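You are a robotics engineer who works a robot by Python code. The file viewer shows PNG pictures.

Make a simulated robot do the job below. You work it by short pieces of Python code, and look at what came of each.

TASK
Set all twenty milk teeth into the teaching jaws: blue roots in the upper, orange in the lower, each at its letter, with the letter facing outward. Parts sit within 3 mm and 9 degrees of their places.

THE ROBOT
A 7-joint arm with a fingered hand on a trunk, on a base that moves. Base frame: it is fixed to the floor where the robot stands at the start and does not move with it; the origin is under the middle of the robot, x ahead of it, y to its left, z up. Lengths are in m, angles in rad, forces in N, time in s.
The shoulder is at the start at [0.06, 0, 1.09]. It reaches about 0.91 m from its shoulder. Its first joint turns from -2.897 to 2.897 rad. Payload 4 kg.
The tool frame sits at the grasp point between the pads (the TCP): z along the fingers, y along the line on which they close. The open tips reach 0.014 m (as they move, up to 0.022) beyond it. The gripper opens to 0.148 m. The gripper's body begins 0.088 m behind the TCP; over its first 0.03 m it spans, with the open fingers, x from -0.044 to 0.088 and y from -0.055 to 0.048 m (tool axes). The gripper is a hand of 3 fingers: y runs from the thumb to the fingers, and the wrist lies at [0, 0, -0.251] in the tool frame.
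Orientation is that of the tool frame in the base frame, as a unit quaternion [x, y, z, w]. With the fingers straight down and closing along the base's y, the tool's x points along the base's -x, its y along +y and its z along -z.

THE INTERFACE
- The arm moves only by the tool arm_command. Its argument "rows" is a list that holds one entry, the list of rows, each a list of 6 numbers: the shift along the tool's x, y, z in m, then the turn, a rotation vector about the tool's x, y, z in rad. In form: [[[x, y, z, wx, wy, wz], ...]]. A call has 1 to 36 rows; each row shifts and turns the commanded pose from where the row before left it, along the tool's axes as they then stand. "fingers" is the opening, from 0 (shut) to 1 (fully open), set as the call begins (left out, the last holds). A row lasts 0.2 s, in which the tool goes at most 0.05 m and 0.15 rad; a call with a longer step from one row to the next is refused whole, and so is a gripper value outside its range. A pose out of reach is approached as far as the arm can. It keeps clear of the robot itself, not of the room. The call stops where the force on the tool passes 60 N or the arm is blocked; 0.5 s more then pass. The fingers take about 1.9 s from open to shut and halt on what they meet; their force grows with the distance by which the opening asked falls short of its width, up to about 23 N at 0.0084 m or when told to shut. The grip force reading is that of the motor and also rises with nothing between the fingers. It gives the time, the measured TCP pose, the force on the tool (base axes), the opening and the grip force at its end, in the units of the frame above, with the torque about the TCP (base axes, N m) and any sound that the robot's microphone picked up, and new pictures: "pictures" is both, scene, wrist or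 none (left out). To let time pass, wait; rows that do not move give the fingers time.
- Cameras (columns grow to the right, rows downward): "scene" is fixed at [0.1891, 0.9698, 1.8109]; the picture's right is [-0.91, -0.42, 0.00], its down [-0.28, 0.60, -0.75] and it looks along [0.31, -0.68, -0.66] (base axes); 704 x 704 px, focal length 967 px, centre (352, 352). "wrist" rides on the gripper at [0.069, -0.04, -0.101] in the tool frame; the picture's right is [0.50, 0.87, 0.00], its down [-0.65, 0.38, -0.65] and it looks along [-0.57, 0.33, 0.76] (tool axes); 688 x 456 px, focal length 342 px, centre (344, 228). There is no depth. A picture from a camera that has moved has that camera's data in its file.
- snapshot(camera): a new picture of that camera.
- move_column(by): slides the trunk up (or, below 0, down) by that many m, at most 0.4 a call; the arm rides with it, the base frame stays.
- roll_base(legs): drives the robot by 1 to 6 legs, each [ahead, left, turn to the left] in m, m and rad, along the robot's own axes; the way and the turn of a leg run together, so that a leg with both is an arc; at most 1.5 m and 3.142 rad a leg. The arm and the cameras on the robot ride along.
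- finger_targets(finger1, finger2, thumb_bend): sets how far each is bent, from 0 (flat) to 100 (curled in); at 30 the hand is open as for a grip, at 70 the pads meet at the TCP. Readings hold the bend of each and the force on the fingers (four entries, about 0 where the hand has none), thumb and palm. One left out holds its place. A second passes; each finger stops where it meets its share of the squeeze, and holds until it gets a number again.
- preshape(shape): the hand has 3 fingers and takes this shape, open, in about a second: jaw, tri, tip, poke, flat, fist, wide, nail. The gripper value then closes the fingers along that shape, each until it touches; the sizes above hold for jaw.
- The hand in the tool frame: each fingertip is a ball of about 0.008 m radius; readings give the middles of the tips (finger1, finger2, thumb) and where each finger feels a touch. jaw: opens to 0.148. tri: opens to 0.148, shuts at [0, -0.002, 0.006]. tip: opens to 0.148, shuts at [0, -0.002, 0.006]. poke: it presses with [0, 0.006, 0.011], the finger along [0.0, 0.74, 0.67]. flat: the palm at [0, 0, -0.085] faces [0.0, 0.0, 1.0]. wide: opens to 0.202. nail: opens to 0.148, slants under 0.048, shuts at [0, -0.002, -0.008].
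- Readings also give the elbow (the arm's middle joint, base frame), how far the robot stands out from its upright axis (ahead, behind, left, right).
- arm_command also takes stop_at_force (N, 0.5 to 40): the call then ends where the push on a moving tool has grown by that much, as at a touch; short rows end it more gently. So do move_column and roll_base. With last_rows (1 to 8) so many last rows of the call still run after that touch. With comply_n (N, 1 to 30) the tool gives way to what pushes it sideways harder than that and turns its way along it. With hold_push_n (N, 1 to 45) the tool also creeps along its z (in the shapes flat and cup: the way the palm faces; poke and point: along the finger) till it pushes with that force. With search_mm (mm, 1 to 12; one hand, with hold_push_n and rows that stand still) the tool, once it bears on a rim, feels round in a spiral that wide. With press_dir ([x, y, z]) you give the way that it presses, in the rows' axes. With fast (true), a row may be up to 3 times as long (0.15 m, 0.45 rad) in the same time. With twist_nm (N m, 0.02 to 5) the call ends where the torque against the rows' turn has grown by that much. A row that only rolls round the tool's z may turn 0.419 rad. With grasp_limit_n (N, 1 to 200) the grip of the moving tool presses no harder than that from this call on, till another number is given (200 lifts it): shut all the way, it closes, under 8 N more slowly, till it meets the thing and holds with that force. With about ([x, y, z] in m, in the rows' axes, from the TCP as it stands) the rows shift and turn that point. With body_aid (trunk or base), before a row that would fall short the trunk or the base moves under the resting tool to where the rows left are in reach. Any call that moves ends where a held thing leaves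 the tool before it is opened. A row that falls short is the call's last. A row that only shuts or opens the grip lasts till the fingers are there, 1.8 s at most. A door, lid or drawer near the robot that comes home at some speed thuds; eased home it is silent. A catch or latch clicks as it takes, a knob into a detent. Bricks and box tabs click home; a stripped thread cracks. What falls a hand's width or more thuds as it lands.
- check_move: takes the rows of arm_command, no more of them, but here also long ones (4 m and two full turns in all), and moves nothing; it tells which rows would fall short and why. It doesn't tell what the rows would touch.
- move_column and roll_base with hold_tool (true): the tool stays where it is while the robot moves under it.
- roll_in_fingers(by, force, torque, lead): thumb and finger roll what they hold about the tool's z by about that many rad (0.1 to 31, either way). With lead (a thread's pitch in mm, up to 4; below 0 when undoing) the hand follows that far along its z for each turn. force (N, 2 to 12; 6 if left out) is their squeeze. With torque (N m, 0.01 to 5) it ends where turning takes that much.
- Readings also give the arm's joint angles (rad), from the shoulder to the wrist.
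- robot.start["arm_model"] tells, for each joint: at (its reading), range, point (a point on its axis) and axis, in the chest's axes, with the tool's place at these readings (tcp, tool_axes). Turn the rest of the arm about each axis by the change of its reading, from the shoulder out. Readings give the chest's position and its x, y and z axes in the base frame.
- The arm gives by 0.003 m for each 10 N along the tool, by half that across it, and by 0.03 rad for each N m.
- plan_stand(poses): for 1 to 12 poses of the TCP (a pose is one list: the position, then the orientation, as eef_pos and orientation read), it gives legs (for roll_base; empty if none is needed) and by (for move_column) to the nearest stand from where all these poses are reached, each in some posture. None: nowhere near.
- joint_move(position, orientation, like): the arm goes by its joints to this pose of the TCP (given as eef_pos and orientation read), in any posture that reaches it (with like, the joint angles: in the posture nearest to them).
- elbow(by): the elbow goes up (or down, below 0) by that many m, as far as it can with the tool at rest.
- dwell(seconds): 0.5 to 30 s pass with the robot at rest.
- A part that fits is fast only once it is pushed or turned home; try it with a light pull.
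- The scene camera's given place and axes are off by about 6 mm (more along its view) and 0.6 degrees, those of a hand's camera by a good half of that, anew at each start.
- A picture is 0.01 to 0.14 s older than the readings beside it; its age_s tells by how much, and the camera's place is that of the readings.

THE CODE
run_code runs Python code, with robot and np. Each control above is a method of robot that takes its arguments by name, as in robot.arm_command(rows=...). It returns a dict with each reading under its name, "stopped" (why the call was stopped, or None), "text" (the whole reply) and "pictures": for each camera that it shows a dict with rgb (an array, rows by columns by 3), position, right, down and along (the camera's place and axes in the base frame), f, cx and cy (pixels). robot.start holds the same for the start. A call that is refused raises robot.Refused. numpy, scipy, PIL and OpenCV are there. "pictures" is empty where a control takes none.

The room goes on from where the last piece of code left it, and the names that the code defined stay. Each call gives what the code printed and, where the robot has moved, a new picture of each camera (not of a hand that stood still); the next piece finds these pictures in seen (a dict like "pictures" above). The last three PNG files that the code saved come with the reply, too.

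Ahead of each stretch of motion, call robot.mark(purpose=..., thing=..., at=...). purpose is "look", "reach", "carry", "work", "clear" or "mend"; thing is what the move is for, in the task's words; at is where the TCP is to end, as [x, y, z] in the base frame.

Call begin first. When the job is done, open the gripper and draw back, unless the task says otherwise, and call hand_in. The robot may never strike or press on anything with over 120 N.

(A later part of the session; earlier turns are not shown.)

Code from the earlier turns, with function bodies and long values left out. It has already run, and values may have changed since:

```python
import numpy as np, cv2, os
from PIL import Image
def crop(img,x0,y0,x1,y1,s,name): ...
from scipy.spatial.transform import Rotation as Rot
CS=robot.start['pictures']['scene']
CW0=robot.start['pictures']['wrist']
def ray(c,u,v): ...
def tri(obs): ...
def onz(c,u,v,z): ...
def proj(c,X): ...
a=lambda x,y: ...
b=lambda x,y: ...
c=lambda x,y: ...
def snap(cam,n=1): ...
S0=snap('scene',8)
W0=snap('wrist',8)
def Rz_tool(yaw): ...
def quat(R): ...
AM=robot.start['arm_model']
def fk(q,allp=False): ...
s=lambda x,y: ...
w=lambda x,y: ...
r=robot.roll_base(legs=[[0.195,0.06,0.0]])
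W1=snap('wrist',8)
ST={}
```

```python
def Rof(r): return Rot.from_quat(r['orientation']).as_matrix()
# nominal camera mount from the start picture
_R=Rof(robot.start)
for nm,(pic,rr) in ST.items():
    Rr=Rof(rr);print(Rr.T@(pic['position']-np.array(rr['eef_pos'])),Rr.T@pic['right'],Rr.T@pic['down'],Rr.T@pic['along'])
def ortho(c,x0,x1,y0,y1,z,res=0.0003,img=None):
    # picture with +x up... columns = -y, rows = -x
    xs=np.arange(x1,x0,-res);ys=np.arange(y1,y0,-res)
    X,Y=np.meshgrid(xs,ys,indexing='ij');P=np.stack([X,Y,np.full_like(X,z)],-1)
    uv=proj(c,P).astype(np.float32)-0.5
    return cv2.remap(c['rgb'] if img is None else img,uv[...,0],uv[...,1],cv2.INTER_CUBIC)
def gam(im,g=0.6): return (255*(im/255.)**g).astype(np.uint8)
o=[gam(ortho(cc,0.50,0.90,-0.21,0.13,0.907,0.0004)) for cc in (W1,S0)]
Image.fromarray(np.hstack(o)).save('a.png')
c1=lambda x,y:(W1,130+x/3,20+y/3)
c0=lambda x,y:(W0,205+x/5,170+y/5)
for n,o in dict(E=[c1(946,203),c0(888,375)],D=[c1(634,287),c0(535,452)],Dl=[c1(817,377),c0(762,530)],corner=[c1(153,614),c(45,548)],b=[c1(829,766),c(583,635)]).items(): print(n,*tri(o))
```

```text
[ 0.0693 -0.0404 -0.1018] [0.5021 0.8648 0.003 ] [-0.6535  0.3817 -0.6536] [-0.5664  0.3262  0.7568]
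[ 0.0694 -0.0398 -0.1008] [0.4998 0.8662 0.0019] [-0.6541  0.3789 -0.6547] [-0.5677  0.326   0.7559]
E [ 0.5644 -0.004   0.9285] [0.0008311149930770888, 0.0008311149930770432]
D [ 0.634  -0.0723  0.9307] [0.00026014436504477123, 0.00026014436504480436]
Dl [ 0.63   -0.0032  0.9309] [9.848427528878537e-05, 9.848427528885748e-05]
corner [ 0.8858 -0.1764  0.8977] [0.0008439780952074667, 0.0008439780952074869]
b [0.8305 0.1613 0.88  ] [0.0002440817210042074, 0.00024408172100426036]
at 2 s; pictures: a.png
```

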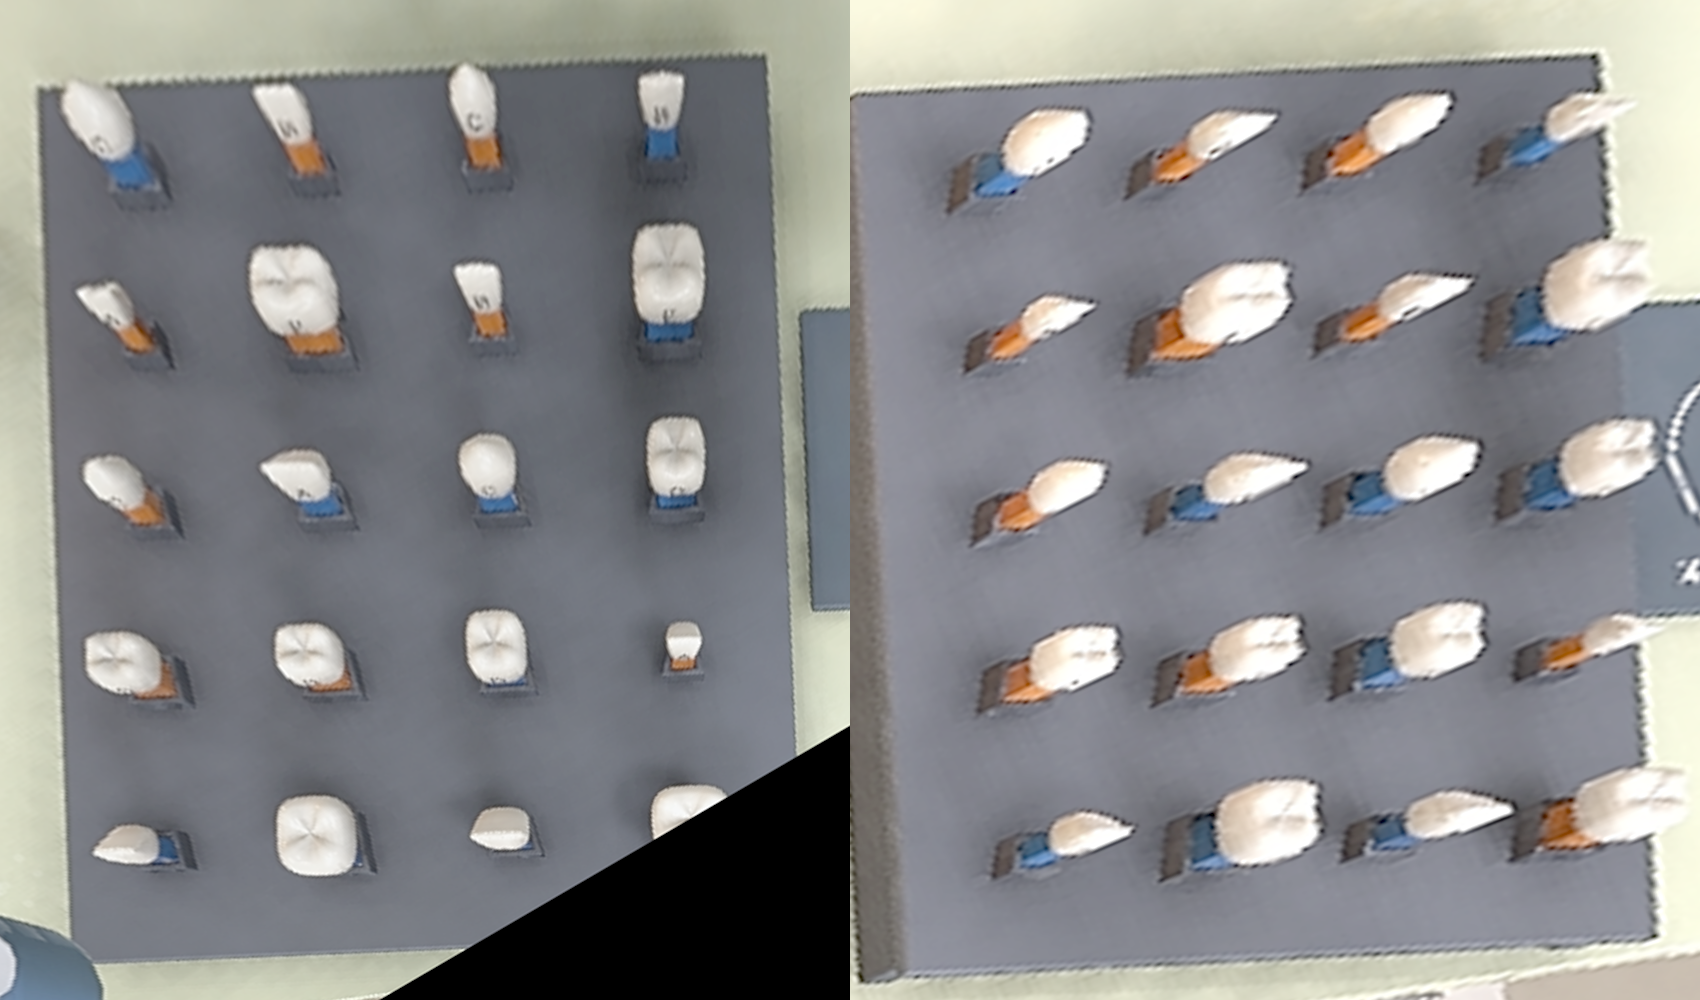

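```python
LOG=[]
state={'r':r}
def yaw_of(R,near=None):
    y=np.arctan2(R[1,0],R[0,0])
    if near is not None: y+=2*np.pi*np.round((near-y)/(2*np.pi))
    return y
def rows_from(poses):
    rows=[]
    for (p0,R0),(p1,R1) in zip(poses[:-1],poses[1:]):
        rows.append([float(v) for v in np.r_[R0.T@(p1-p0),Rot.from_matrix(R0.T@R1).as_rotvec()]])
    return rows
def chaikin(P,it=4,rad=0.03):
    # round the corners of a polyline with the given radius
    out=[P[0]]
    for i in range(1,len(P)-1):
        a,b_,c_=P[i-1],P[i],P[i+1]
        ra=rad[i-1] if hasattr(rad,'__len__') else rad
        l0=np.linalg.norm(b_-a);l1=np.linalg.norm(c_-b_)
        s=b_+(a-b_)*min(ra/l0,0.5 if i>1 else 0.95);e=b_+(c_-b_)*min(ra/l1,0.5 if i<len(P)-2 else 0.95)
        for t in np.linspace(0,1,12): out.append((1-t)**2*s+2*t*(1-t)*b_+t*t*e)
    out.append(P[-1]);return np.array(out)
def plan(p0,R0,y0,wps,y1,R1=None,rad=0.03,vmax=0.04,wmax=0.14,turn=(0,1),v0=0.008,acc=0.012,v1=0.005):
    P=chaikin(np.array([p0]+[np.array(w,float) for w in wps]),rad=rad)
    s=np.r_[0,np.cumsum(np.linalg.norm(np.diff(P,axis=0),axis=1))];L=max(s[-1],1e-6)
    N=600;ss=np.linspace(0,L,N);PP=np.stack([np.interp(ss,s,P[:,i]) for i in range(3)],1)
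    f=np.clip((ss/L-turn[0])/(turn[1]-turn[0]),0,1)
    k=np.ones(41)/41;f=np.convolve(np.r_[np.zeros(20),f,np.ones(20)],k,'valid');f=(f-f[0])/(f[-1]-f[0])
    yy=y0+(y1-y0)*f
    v=np.minimum(vmax,np.minimum(np.sqrt(v0**2+2*acc*ss),np.sqrt(v1**2+2*acc*(L-ss))))
    dt=np.maximum(np.diff(ss)/(0.5*(v[1:]+v[:-1])),np.abs(np.diff(yy))/wmax)
    t=np.r_[0,np.cumsum(dt)];n=max(1,int(np.ceil(t[-1])));tt=np.linspace(0,t[-1],n+1)
    E0=Rot.from_matrix(Rz_tool(y0).T@R0).as_rotvec();E1=np.zeros(3) if R1 is None else Rot.from_matrix(Rz_tool(y1).T@R1).as_rotvec()
    poses=[]
    for u in tt:
        g=np.interp(u,t,ss)/L
        poses.append((np.array([np.interp(u,t,PP[:,i]) for i in range(3)]),Rz_tool(np.interp(u,t,yy))@Rot.from_rotvec(E0*(1-g)+E1*g).as_matrix()))
    return poses
CMD={'p':np.array(r['eef_pos']),'R':Rof(r),'yaw':yaw_of(Rof(r),np.pi)}
def brief(r):
    R=Rof(r);p=np.array(r['eef_pos'])
    print('t',r['time'],'p',p,'yaw %.1f'%np.degrees(yaw_of(R,CMD['yaw'])),'zaxis',R[:2,2],'err mm',(1000*(p-CMD['p'])).round(1),'F',r['contact_force'],'w',r['width'],'g',r['grasp_force'],'stop',r['stopped'])
def go(wps,yaw=None,R1=None,extra=0,kw=None,**pk):
    y1=CMD['yaw'] if yaw is None else np.radians(yaw)
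    poses=plan(CMD['p'],CMD['R'],CMD['yaw'],wps,y1,R1,**pk)
    rows=rows_from(poses)+[[0.]*6]*extra
    assert len(rows)<=36,len(rows)
    r=robot.arm_command(rows=[rows],**(kw or {}))
    CMD.update(p=poses[-1][0],R=poses[-1][1],yaw=y1);state['r']=r;LOG.append((dict(CMD),{k:v for k,v in r.items() if k!='pictures'}))
    brief(r);return r
robot.mark(purpose="reach",thing="blue-rooted tooth E",at=[0.564,-0.004,0.975])
r=go([[0.5644,-0.004,1.03],[0.5644,-0.004,0.975]],yaw=182.5,kw=dict(fingers=0.34,pictures='wrist'))
print(r['text'])
W2=snap('wrist',8);S2=snap('scene',4);ST['W2']=(W2,r)
for pic in (r['pictures']['wrist'],W2): print(pic['position'],pic['right'],pic['down'],pic['along'])
crop(W2['rgb'],144,0,544,330,3,'c.png')
```

```text
t 4.2 p [ 0.56   -0.0027  0.9768] yaw 182.6 zaxis [ 0.0021 -0.004 ] err mm [-4.4  1.3  1.8] F [0.2, 0.0, -0.6] w 0.0536 g 1.0 stop None
time: 4.2
eef_pos: [0.56, -0.0027, 0.9768]
orientation: [-0.023, 1.0, -0.002, 0.001]
contact_force: [0.2, 0.0, -0.6]
wrist_torque: [-0.01, 0.01, 0.02]
width: 0.0536
grasp_force: 1.0
shape: jaw
bend: [59.0, 59.0, 54.0]
finger forces: [0.1, 0.0, 0.1, 0.1, 0.0, 0.0]
fingertips: [[0.0253, 0.0144, 0.005], [-0.0252, 0.0148, 0.0052], [0.0, -0.037, 0.0059]]
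joint angles: [-0.237, 0.068, -0.459, 2.272, 0.04, 0.805, -1.862]
elbow: [0.3076, 0.0603, 1.4261]
joints allow a turn about the tool's z of: [4.887, -1.047]
trunk travel left (down, up): [-0.525, 0.065]
robot x, y, heading: [0.1892, 0.0583, 0.007]
stands out: [0.433, 0.344, 0.329, 0.312]
chest position: [0.1914, 0.0622, 1.0897]
chest axes: [[1.0, 0.0034, 0.0001], [-0.0034, 1.0, 0.0], [-0.0001, 0.0, 1.0]]
[ 0.494  -0.0471  1.0758] [-0.5403  0.8414 -0.0051] [0.6345 0.4114 0.6544] [ 0.5527  0.3504 -0.7561]
[ 0.494  -0.0471  1.0758] [-0.5403  0.8414 -0.0051] [0.6345 0.4114 0.6544] [ 0.5527  0.3504 -0.7561]
at 4 s; pictures: scene, wrist, c.png
```

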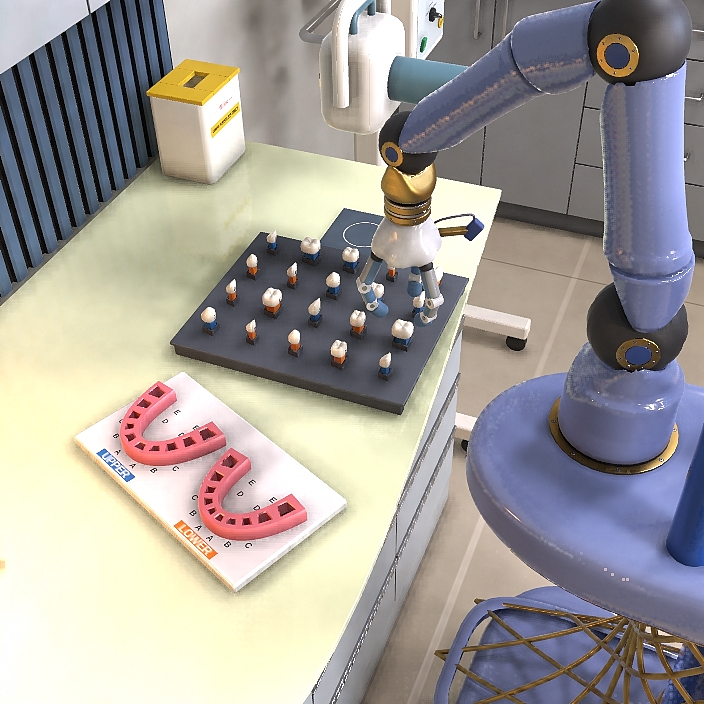

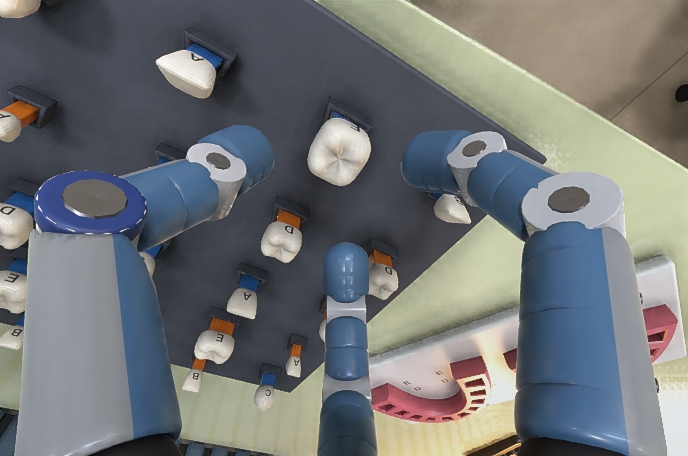

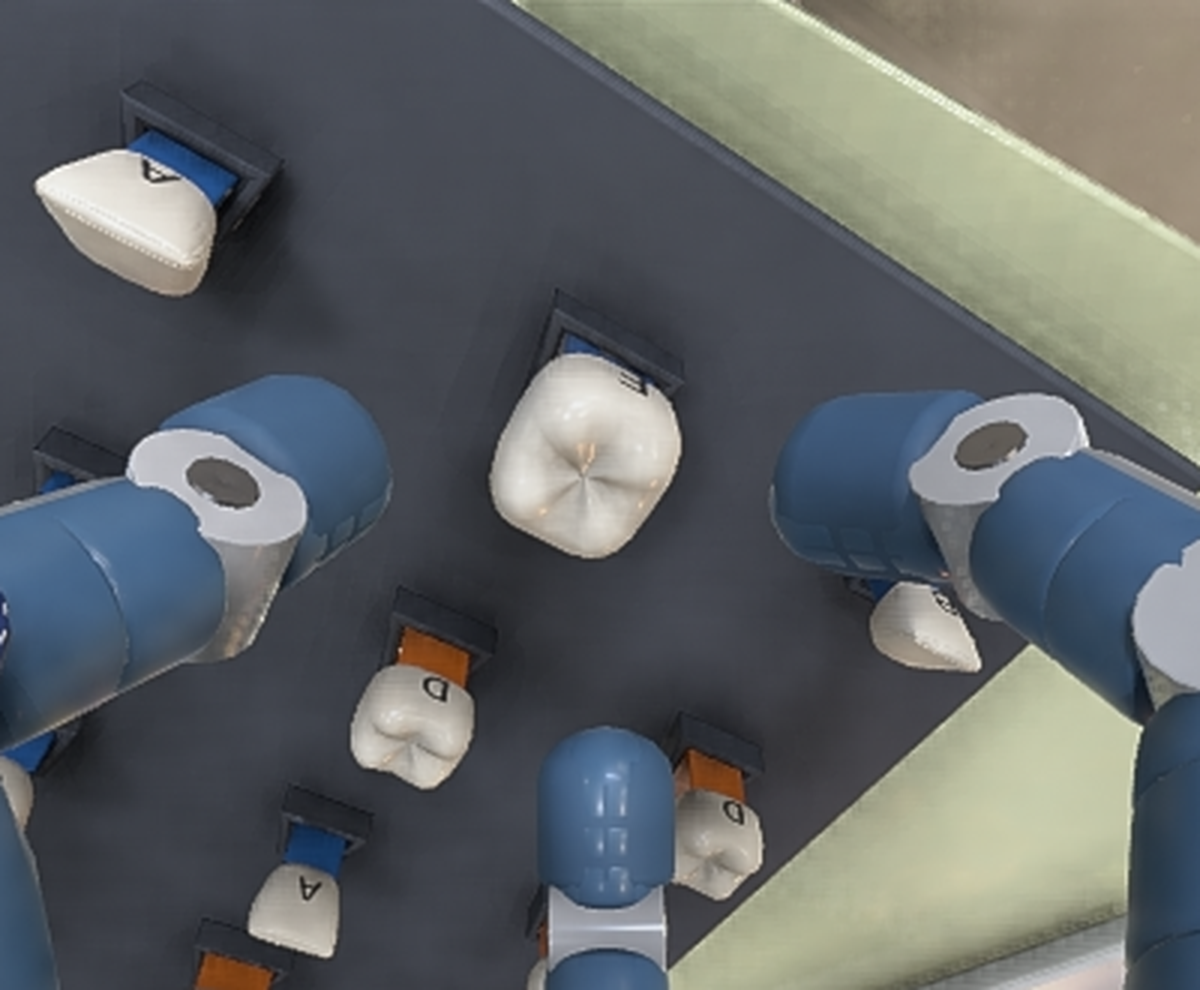

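```python
MP=np.array([0.0693,-0.04,-0.1008])
_r=np.array([0.5,np.sqrt(3)/2,0]);_a=np.array([-0.567,0.3274,0.7559]);_a-=_r*(_a@_r);_a/=np.linalg.norm(_a)
MR=np.stack([_r,np.cross(_a,_r),_a],1)
def camR(c): 
    M=np.stack([c['right'],c['down'],c['along']],1);U,_,V=np.linalg.svd(M);return U@V
def tool_from_cam(c):
    R=camR(c)@MR.T;return c['position']-R@MP,R
for nm,(pic,rr) in ST.items():
    p,R=tool_from_cam(pic);T=fk(rr['joint angles']);C=np.array(rr['chest axes']).T
    print(nm,'cam',p,np.degrees(yaw_of(R,np.pi)).round(2),R[:2,2],'| read',rr['eef_pos'],np.degrees(yaw_of(Rof(rr),np.pi)).round(2),Rof(rr)[:2,2],'| fk',np.array(rr['chest position'])+C@T[:3,3],(C@T[:3,:3])[:2,2])
print(open('now.json').read()[:1500])
print(sorted(os.listdir('pics'))[-4:])
im=gam(W2['rgb'],0.6)
crop(im,140,10,400,200,5,'c.png')
for t in r['fingertips']:
    p,R=tool_from_cam(W2);print(proj(W2,p+R@np.array(t)))
```

```text
W0 cam [ 0.3933 -0.1608  1.1483] 180.03 [ 0.0003 -0.0033] | read [0.3934, -0.1602, 1.1474] 179.89 [0. 0.] | fk [ 0.3932 -0.1616  1.1484] [ 0.0023 -0.002 ]
W1 cam [ 0.5868 -0.0967  1.1479] 180.22 [ 0.0009 -0.0016] | read [0.5868, -0.0967, 1.1479] 180.23 [0. 0.] | fk [ 0.5873 -0.0968  1.1472] [ 0.002  -0.0022]
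W2 cam [ 0.5616 -0.0043  0.975 ] 182.71 [ 0.0024 -0.0045] | read [0.56, -0.0027, 0.9768] 182.64 [ 0.0021 -0.004 ] | fk [ 0.5618 -0.0024  0.976 ] [ 0.0037 -0.002 ]
{"scene": "pics/050_scene", "wrist": "pics/050_wrist"}
['050_scene.json', '050_scene.png', '050_wrist.json', '050_wrist.png']
[413.9251 172.5815]
[344.4791 257.6903]
[253.4428 161.996 ]
at 4 s; pictures: c.png
```

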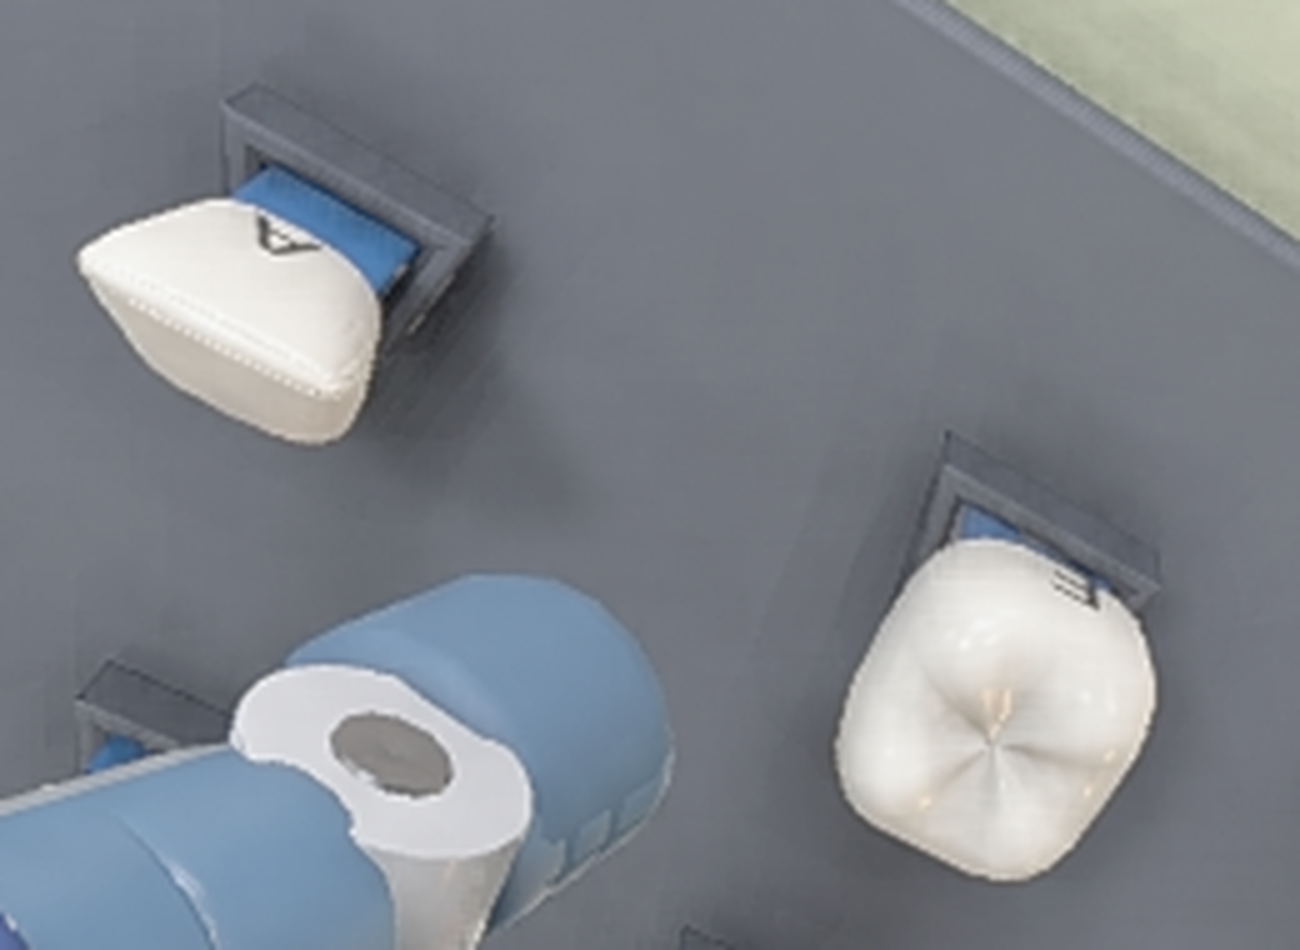

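```python
crop(gam(W0['rgb'],0.6),315,195,405,265,12,'a.png')
crop(gam(W1['rgb'],0.6),360,15,480,110,10,'b.png')
c2=lambda x,y:(W2,144+x/3,y/3); d2=lambda x,y:(W2,140+x/5,10+y/5)
for n,o in dict(E=[c1(946,203),c0(888,375),d2(995,745)],Dl=[c1(817,377),c0(762,530),c2(405,745)]).items():
    print(n,*tri(o)); print('  pairs',tri(o[:2])[0],tri(o[1:])[0],tri([o[0],o[2]])[0])
for z in (0.895,0.898,0.901): print(z,[onz(*d2(*q),z) for q in [(948,430),(1158,555),(252,85),(494,218)]])
for z in (0.903,0.906,0.909): print(z,[onz(*d2(*q),z) for q in [(945,463),(1160,588),(223,101),(474,243)]])
```

```text
E [ 0.5644 -0.0047  0.9296] [0.0011021985968080977, 0.0008537323991685104, 0.0008936464611538562]
  pairs [ 0.5644 -0.004   0.9285] [ 0.5663 -0.004   0.9265] [ 0.5632 -0.006   0.9342]
Dl [ 0.6286 -0.0049  0.9346] [9.52967526881051e-05, 0.0015764937085170447, 0.001489077424776306]
  pairs [ 0.63   -0.0032  0.9309] [ 0.6274 -0.0054  0.9358] [ 0.6277 -0.0058  0.9375]
0.895 [array([ 0.5532, -0.0191,  0.895 ]), array([0.5524, 0.0073, 0.895 ]), array([ 0.5611, -0.0899,  0.895 ]), array([ 0.5596, -0.0668,  0.895 ])]
0.898 [array([ 0.5522, -0.0196,  0.898 ]), array([0.5514, 0.0064, 0.898 ]), array([ 0.5599, -0.0892,  0.898 ]), array([ 0.5586, -0.0665,  0.898 ])]
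0.901 [array([ 0.5512, -0.0201,  0.901 ]), array([0.5504, 0.0055, 0.901 ]), array([ 0.5588, -0.0885,  0.901 ]), array([ 0.5575, -0.0661,  0.901 ])]
0.903 [array([ 0.5536, -0.0189,  0.903 ]), array([0.5526, 0.0073, 0.903 ]), array([ 0.5607, -0.0899,  0.903 ]), array([ 0.5598, -0.0667,  0.903 ])]
0.906 [array([ 0.5526, -0.0194,  0.906 ]), array([0.5516, 0.0063, 0.906 ]), array([ 0.5596, -0.0891,  0.906 ]), array([ 0.5587, -0.0664,  0.906 ])]
0.909 [array([ 0.5515, -0.0199,  0.909 ]), array([0.5506, 0.0054, 0.909 ]), array([ 0.5584, -0.0884,  0.909 ]), array([ 0.5575, -0.066 ,  0.909 ])]
at 4 s; pictures: a.png, b.png
```

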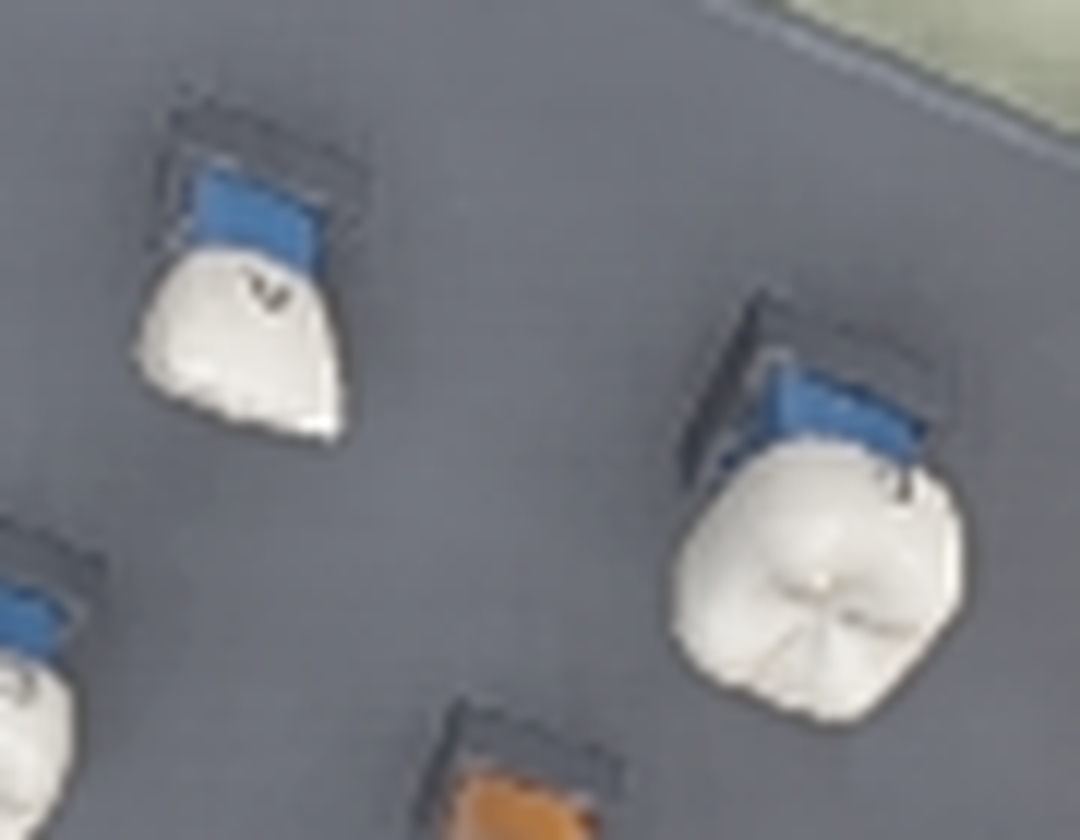

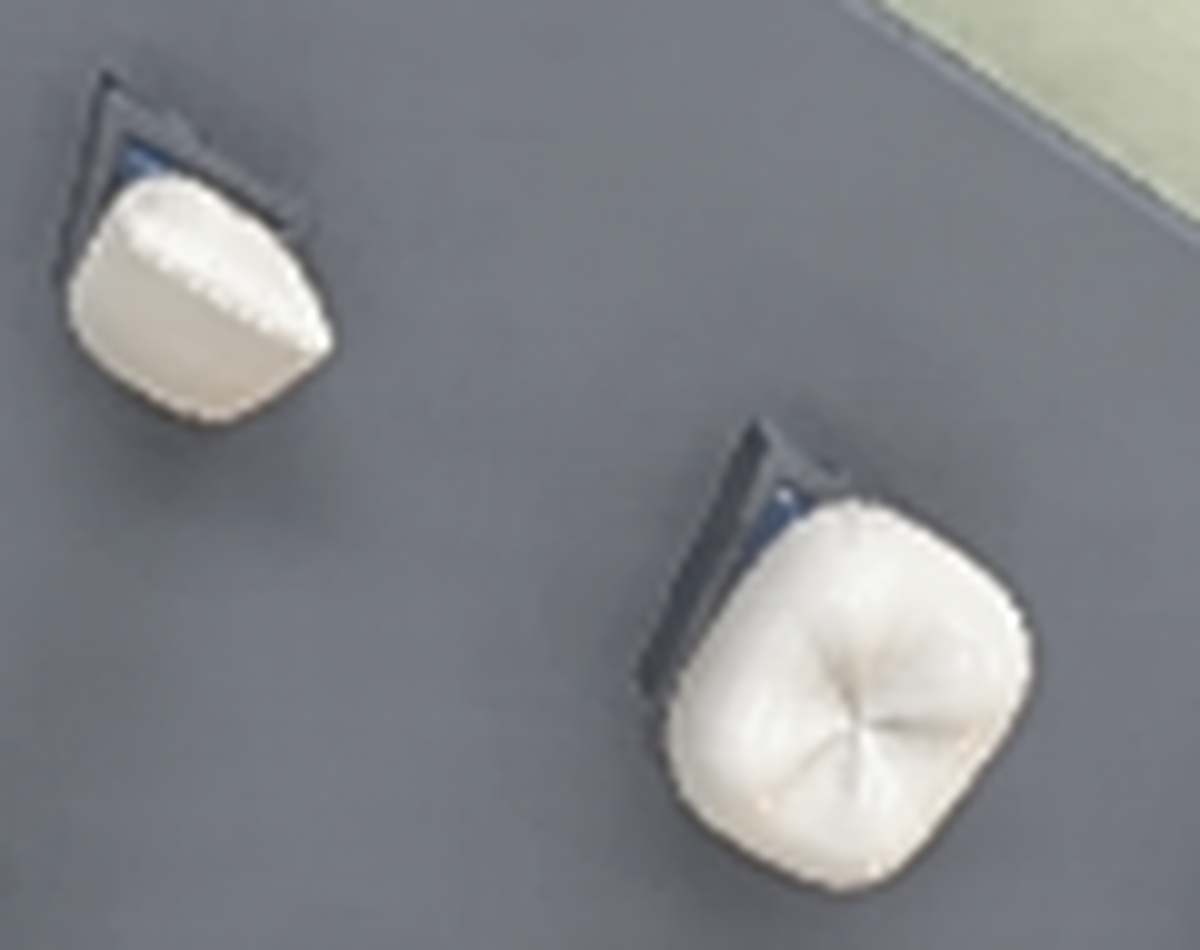

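```python
def view(pic,x0,y0,x1,y1,s,g=0.7):
    im=gam(pic['rgb'],g);M=np.array([[s,0,(0.5-x0)*s-0.5],[0,s,(0.5-y0)*s-0.5]])
    out=cv2.warpAffine(im,M,(int((x1-x0)*s),int((y1-y0)*s)),flags=cv2.INTER_CUBIC)
    return out,(lambda uv:(np.asarray(uv,float)-[x0,y0])*s)
def poly(out,pts,col,closed=True):
    cv2.polylines(out,[np.round((np.asarray(pts)-0.5)*16).astype(np.int32)],closed,col,1,cv2.LINE_AA,4)
def ball(c,X,rad):
    d=X-c['position'];L=np.linalg.norm(d);d=d/L;u=np.cross(d,[0.3,0.5,0.1]);u/=np.linalg.norm(u);v=np.cross(d,u)
    t=np.linspace(0,2*np.pi,60)[:,None];return proj(c,X-d*rad**2/L+np.sqrt(rad**2-rad**4/L**2)*(u*np.cos(t)+v*np.sin(t)))
for pic,rr,nm,box,s in ((W2,ST['W2'][1],'a.png',(180,100,520,320),4),(W1,ST['W1'][1],'b.png',(0,30,688,380),2)):
    out,f=view(pic,*box,s);p,R=tool_from_cam(pic)
    for t in rr['fingertips']: poly(out,f(ball(pic,p+R@np.array(t),0.008)),(255,0,0))
    Image.fromarray(out).save(nm)
out,f=view(S2,340,220,470,350,8);p,R=tool_from_cam(W2)
for t in r['fingertips']: poly(out,f(ball(S2,p+R@np.array(t),0.008)),(255,0,0))
Image.fromarray(out).save('c.png')
```

```text
at 4 s; pictures: a.png, b.png, c.png
```

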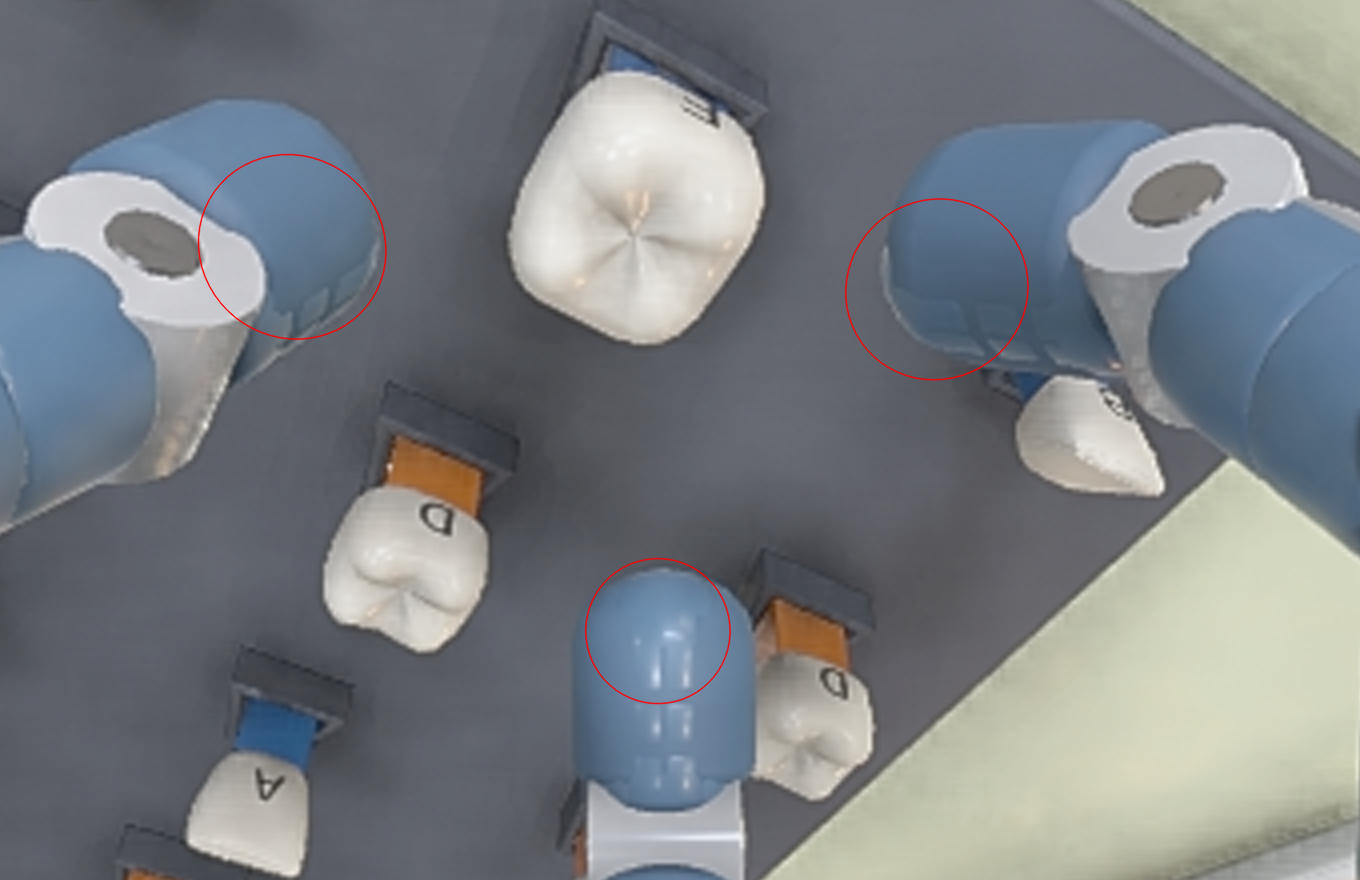

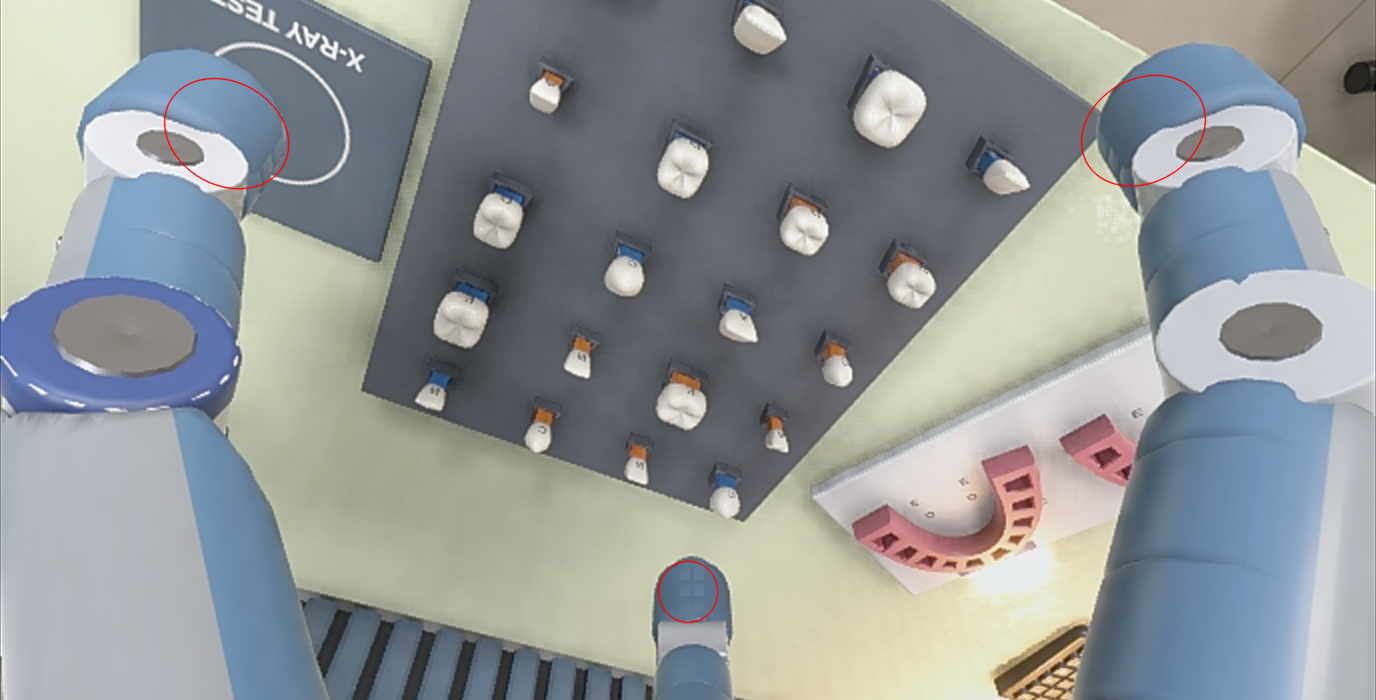

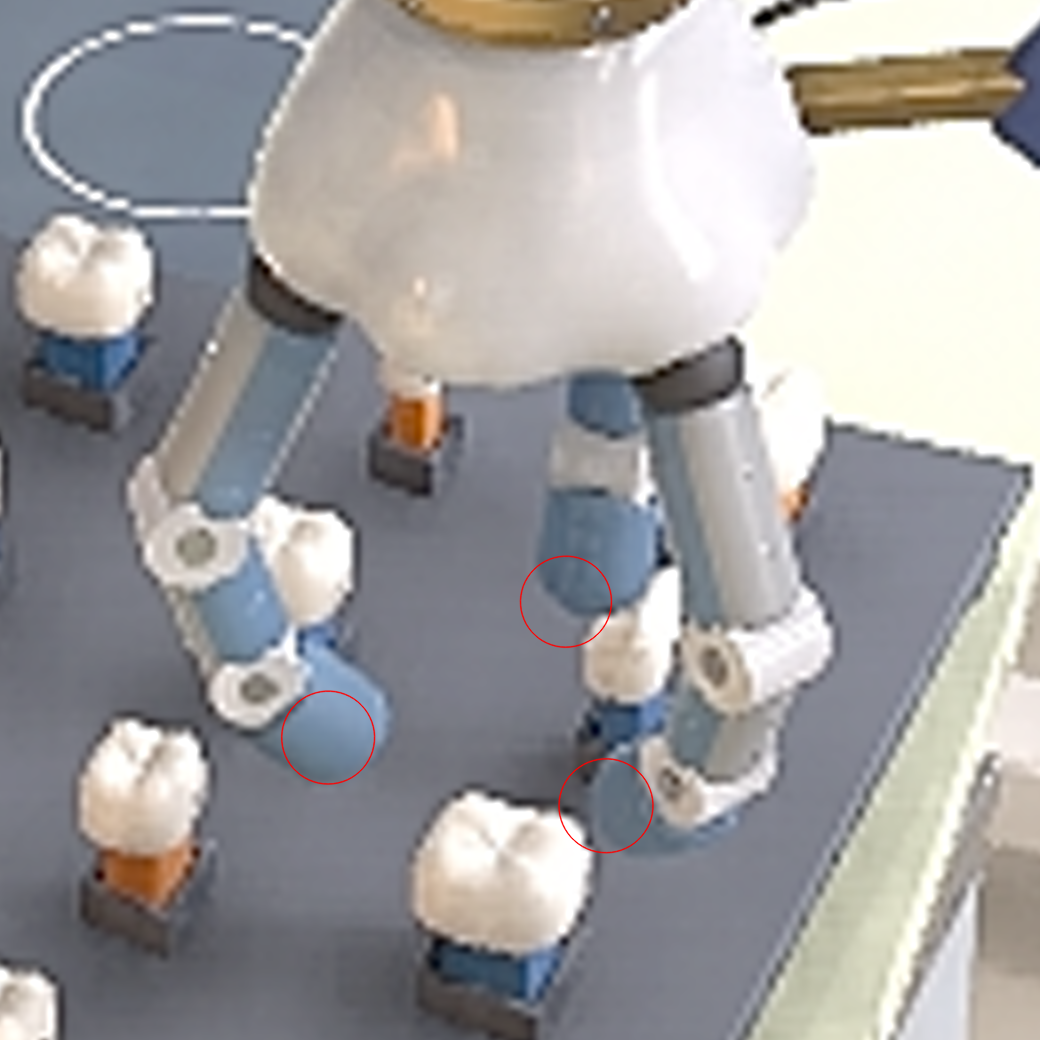

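```python
p,R=tool_from_cam(W2)
d=np.array([0.5645,-0.0066,0.932])-p
robot.mark(purpose="reach",thing="blue-rooted tooth E",at=[0.5645,-0.0066,0.932])
r=go([CMD['p']+[d[0],d[1],-0.02],CMD['p']+d],yaw=182.2,kw=dict(fingers=0.30),vmax=0.02)
print(r['text'])
W3=snap('wrist',8);S3=snap('scene',4);ST['W3']=(W3,r);print(tool_from_cam(W3))
out,f=view(W3,200,80,490,320,4.5);Image.fromarray(out).save('a.png')
out,f=view(S3,340,260,470,390,8);Image.fromarray(out).save('c.png')
```

```text
t 5.4 p [ 0.5646 -0.0077  0.9328] yaw 182.2 zaxis [ 0.002 -0.002] err mm [-2.7 -1.4  0.8] F [0.2, -0.7, -0.9] w 0.0433 g 0.0 stop None
time: 5.4
eef_pos: [0.5646, -0.0077, 0.9328]
orientation: [-0.019, 1.0, -0.001, 0.001]
contact_force: [0.2, -0.7, -0.9]
wrist_torque: [0.02, -0.01, -0.03]
width: 0.0433
grasp_force: 0.0
shape: jaw
bend: [58.0, 58.0, 58.0]
finger forces: [0.0, 0.0, 0.0, 0.0, 0.0, 0.0]
fingertips: [[0.025, 0.015, 0.0058], [-0.0263, 0.0148, 0.0058], [0.0001, -0.0303, 0.006]]
joint angles: [-0.195, 0.187, -0.445, 2.311, 0.127, 0.663, -1.948]
elbow: [0.3465, 0.0654, 1.4155]
joints allow a turn about the tool's z of: [5.934, -1.047]
trunk travel left (down, up): [-0.525, 0.065]
robot x, y, heading: [0.1892, 0.0583, 0.007]
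stands out: [0.436, 0.344, 0.329, 0.312]
chest position: [0.1915, 0.0622, 1.0897]
chest axes: [[1.0, 0.0034, 0.0], [-0.0034, 1.0, -0.0001], [0.0, 0.0001, 1.0]]
(array([ 0.5652, -0.0078,  0.932 ]), array([[-0.9993, -0.038 ,  0.0023],
       [-0.038 ,  0.9993, -0.0033],
       [-0.0022, -0.0033, -1.    ]]))
at 5 s; pictures: scene, wrist, a.png, c.png
```

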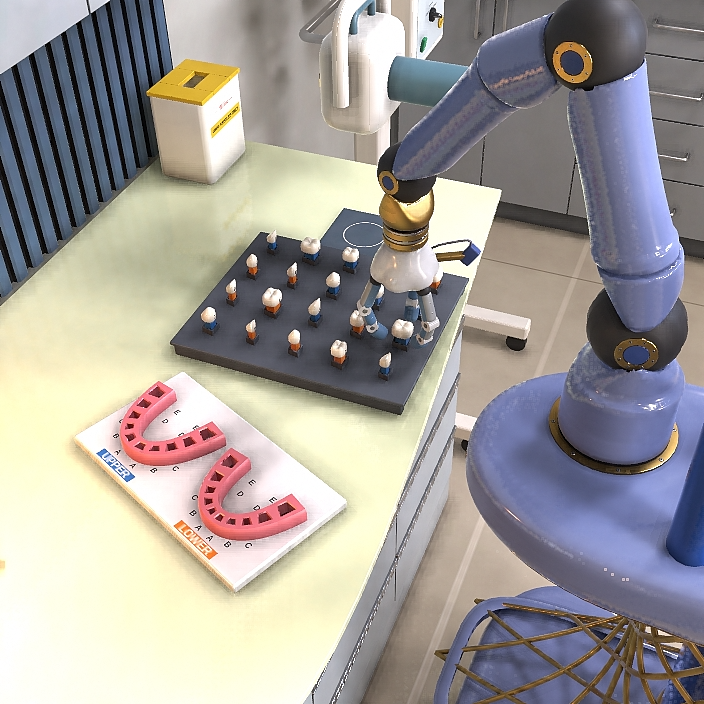

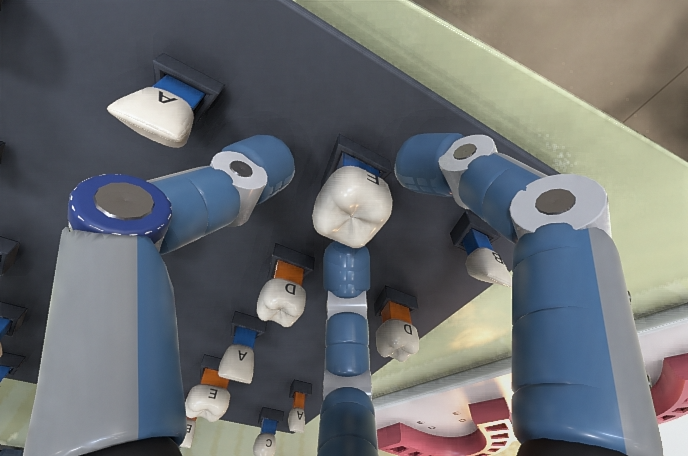

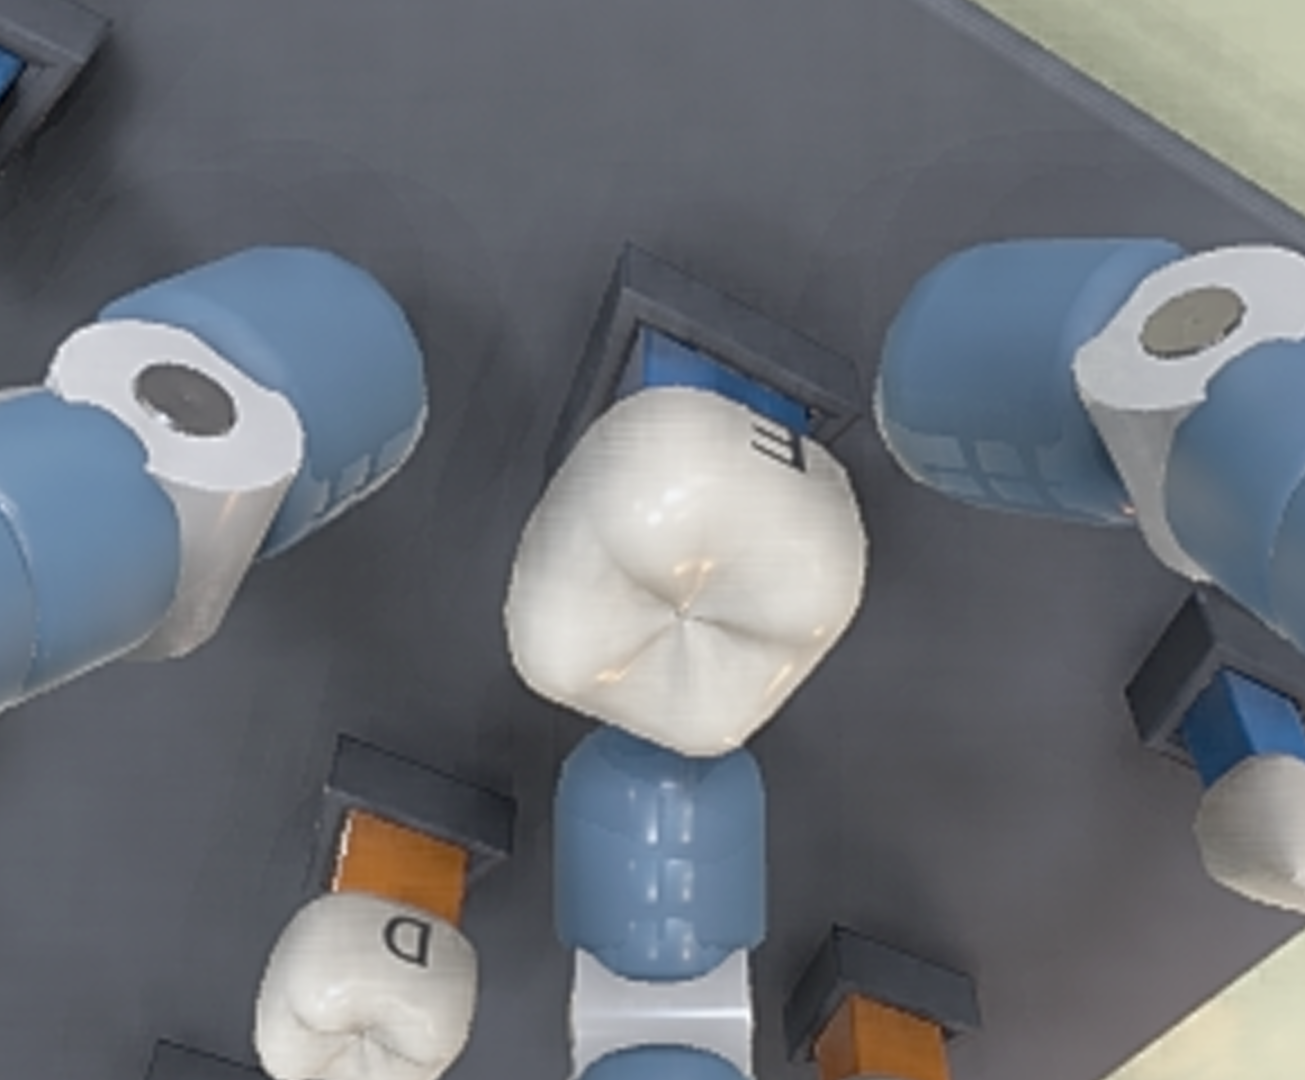

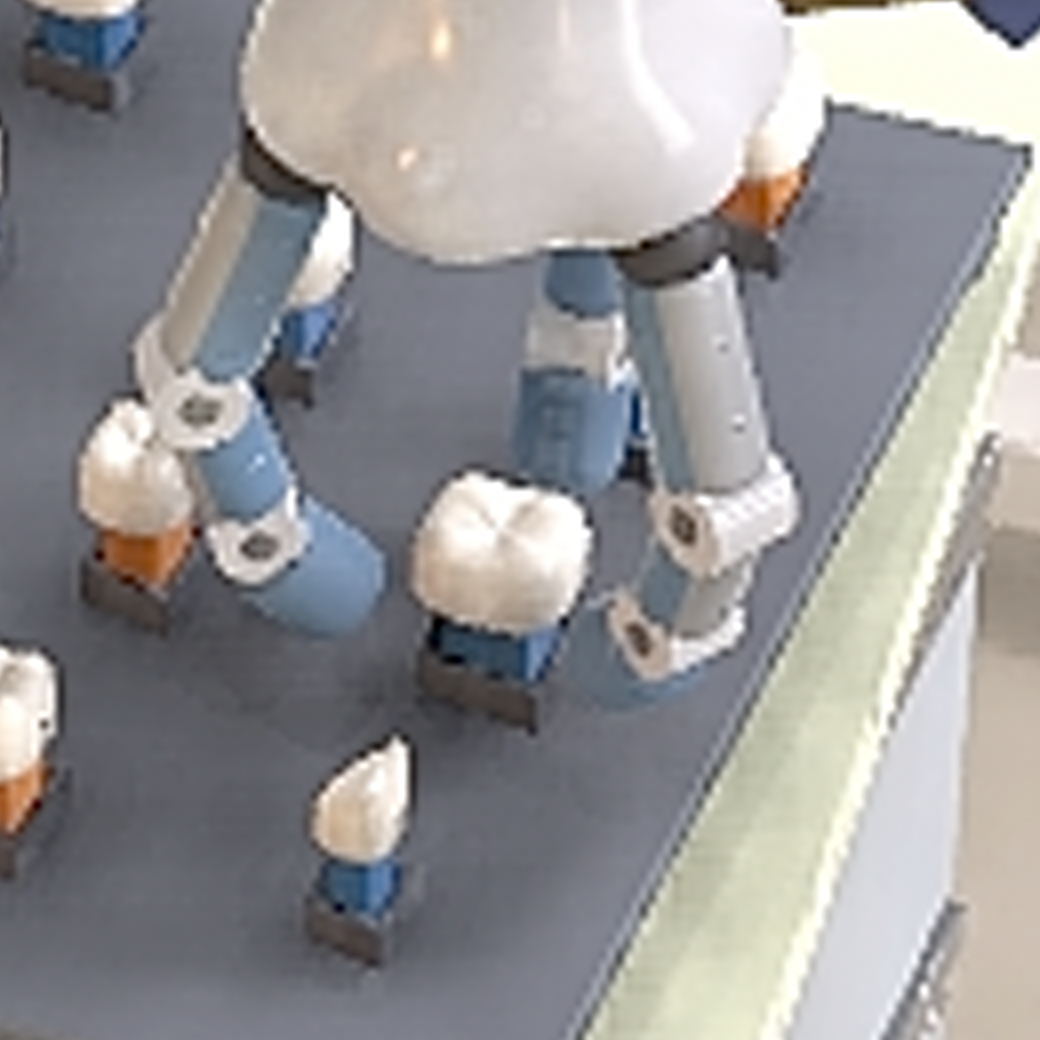

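```python
import time
r=go([CMD['p']+[-0.0002,0.0019,0]],extra=5,kw=dict(fingers=0.0,grasp_limit_n=8))
print(r['text'])
W4=snap('wrist',8);S4=snap('scene',4);ST['W4']=(W4,r);print(tool_from_cam(W4))
out,f=view(W4,200,80,490,320,4.5);Image.fromarray(out).save('a.png')
out,f=view(S4,340,260,470,390,8);Image.fromarray(out).save('c.png')
```

```text
t 6.8 p [ 0.5643 -0.005   0.9316] yaw 182.2 zaxis [ 0.002 -0.002] err mm [-2.8 -0.6 -0.4] F [1.1, 1.8, -0.5] w 0.0238 g 8.0 stop None
time: 6.8
eef_pos: [0.5643, -0.005, 0.9316]
orientation: [-0.019, 1.0, -0.001, 0.001]
contact_force: [1.1, 1.8, -0.5]
mean force: [-0.04, 0.48, 0.43]
wrist_torque: [0.01, 0.02, 0.01]
width: 0.0238
grasp_force: 8.0
shape: jaw
bend: [64.0, 63.0, 63.0]
finger forces: [8.2, 7.9, 0.0, 0.1, 6.5, 0.1]
fingertips: [[0.017, 0.0086, 0.0063], [-0.0185, 0.0109, 0.0056], [-0.0002, -0.0195, 0.0066]]
touch: [[0.0122, 0.0074, 0.0059], [-0.0136, 0.0067, 0.0058], [-0.0015, -0.0139, 0.0053]]
joint angles: [-0.201, 0.187, -0.442, 2.313, 0.127, 0.661, -1.941]
elbow: [0.3468, 0.0661, 1.4142]
joints allow a turn about the tool's z of: [5.934, -1.047]
trunk travel left (down, up): [-0.525, 0.065]
robot x, y, heading: [0.1892, 0.0583, 0.007]
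stands out: [0.431, 0.344, 0.329, 0.311]
chest position: [0.1915, 0.0623, 1.0897]
chest axes: [[1.0, 0.0034, 0.0], [-0.0034, 1.0, -0.0002], [0.0, 0.0002, 1.0]]
(array([ 0.5657, -0.0056,  0.931 ]), array([[-0.9992, -0.0391,  0.0019],
       [-0.0391,  0.9992, -0.0031],
       [-0.0018, -0.0031, -1.    ]]))
at 7 s; pictures: scene, wrist, a.png, c.png
```

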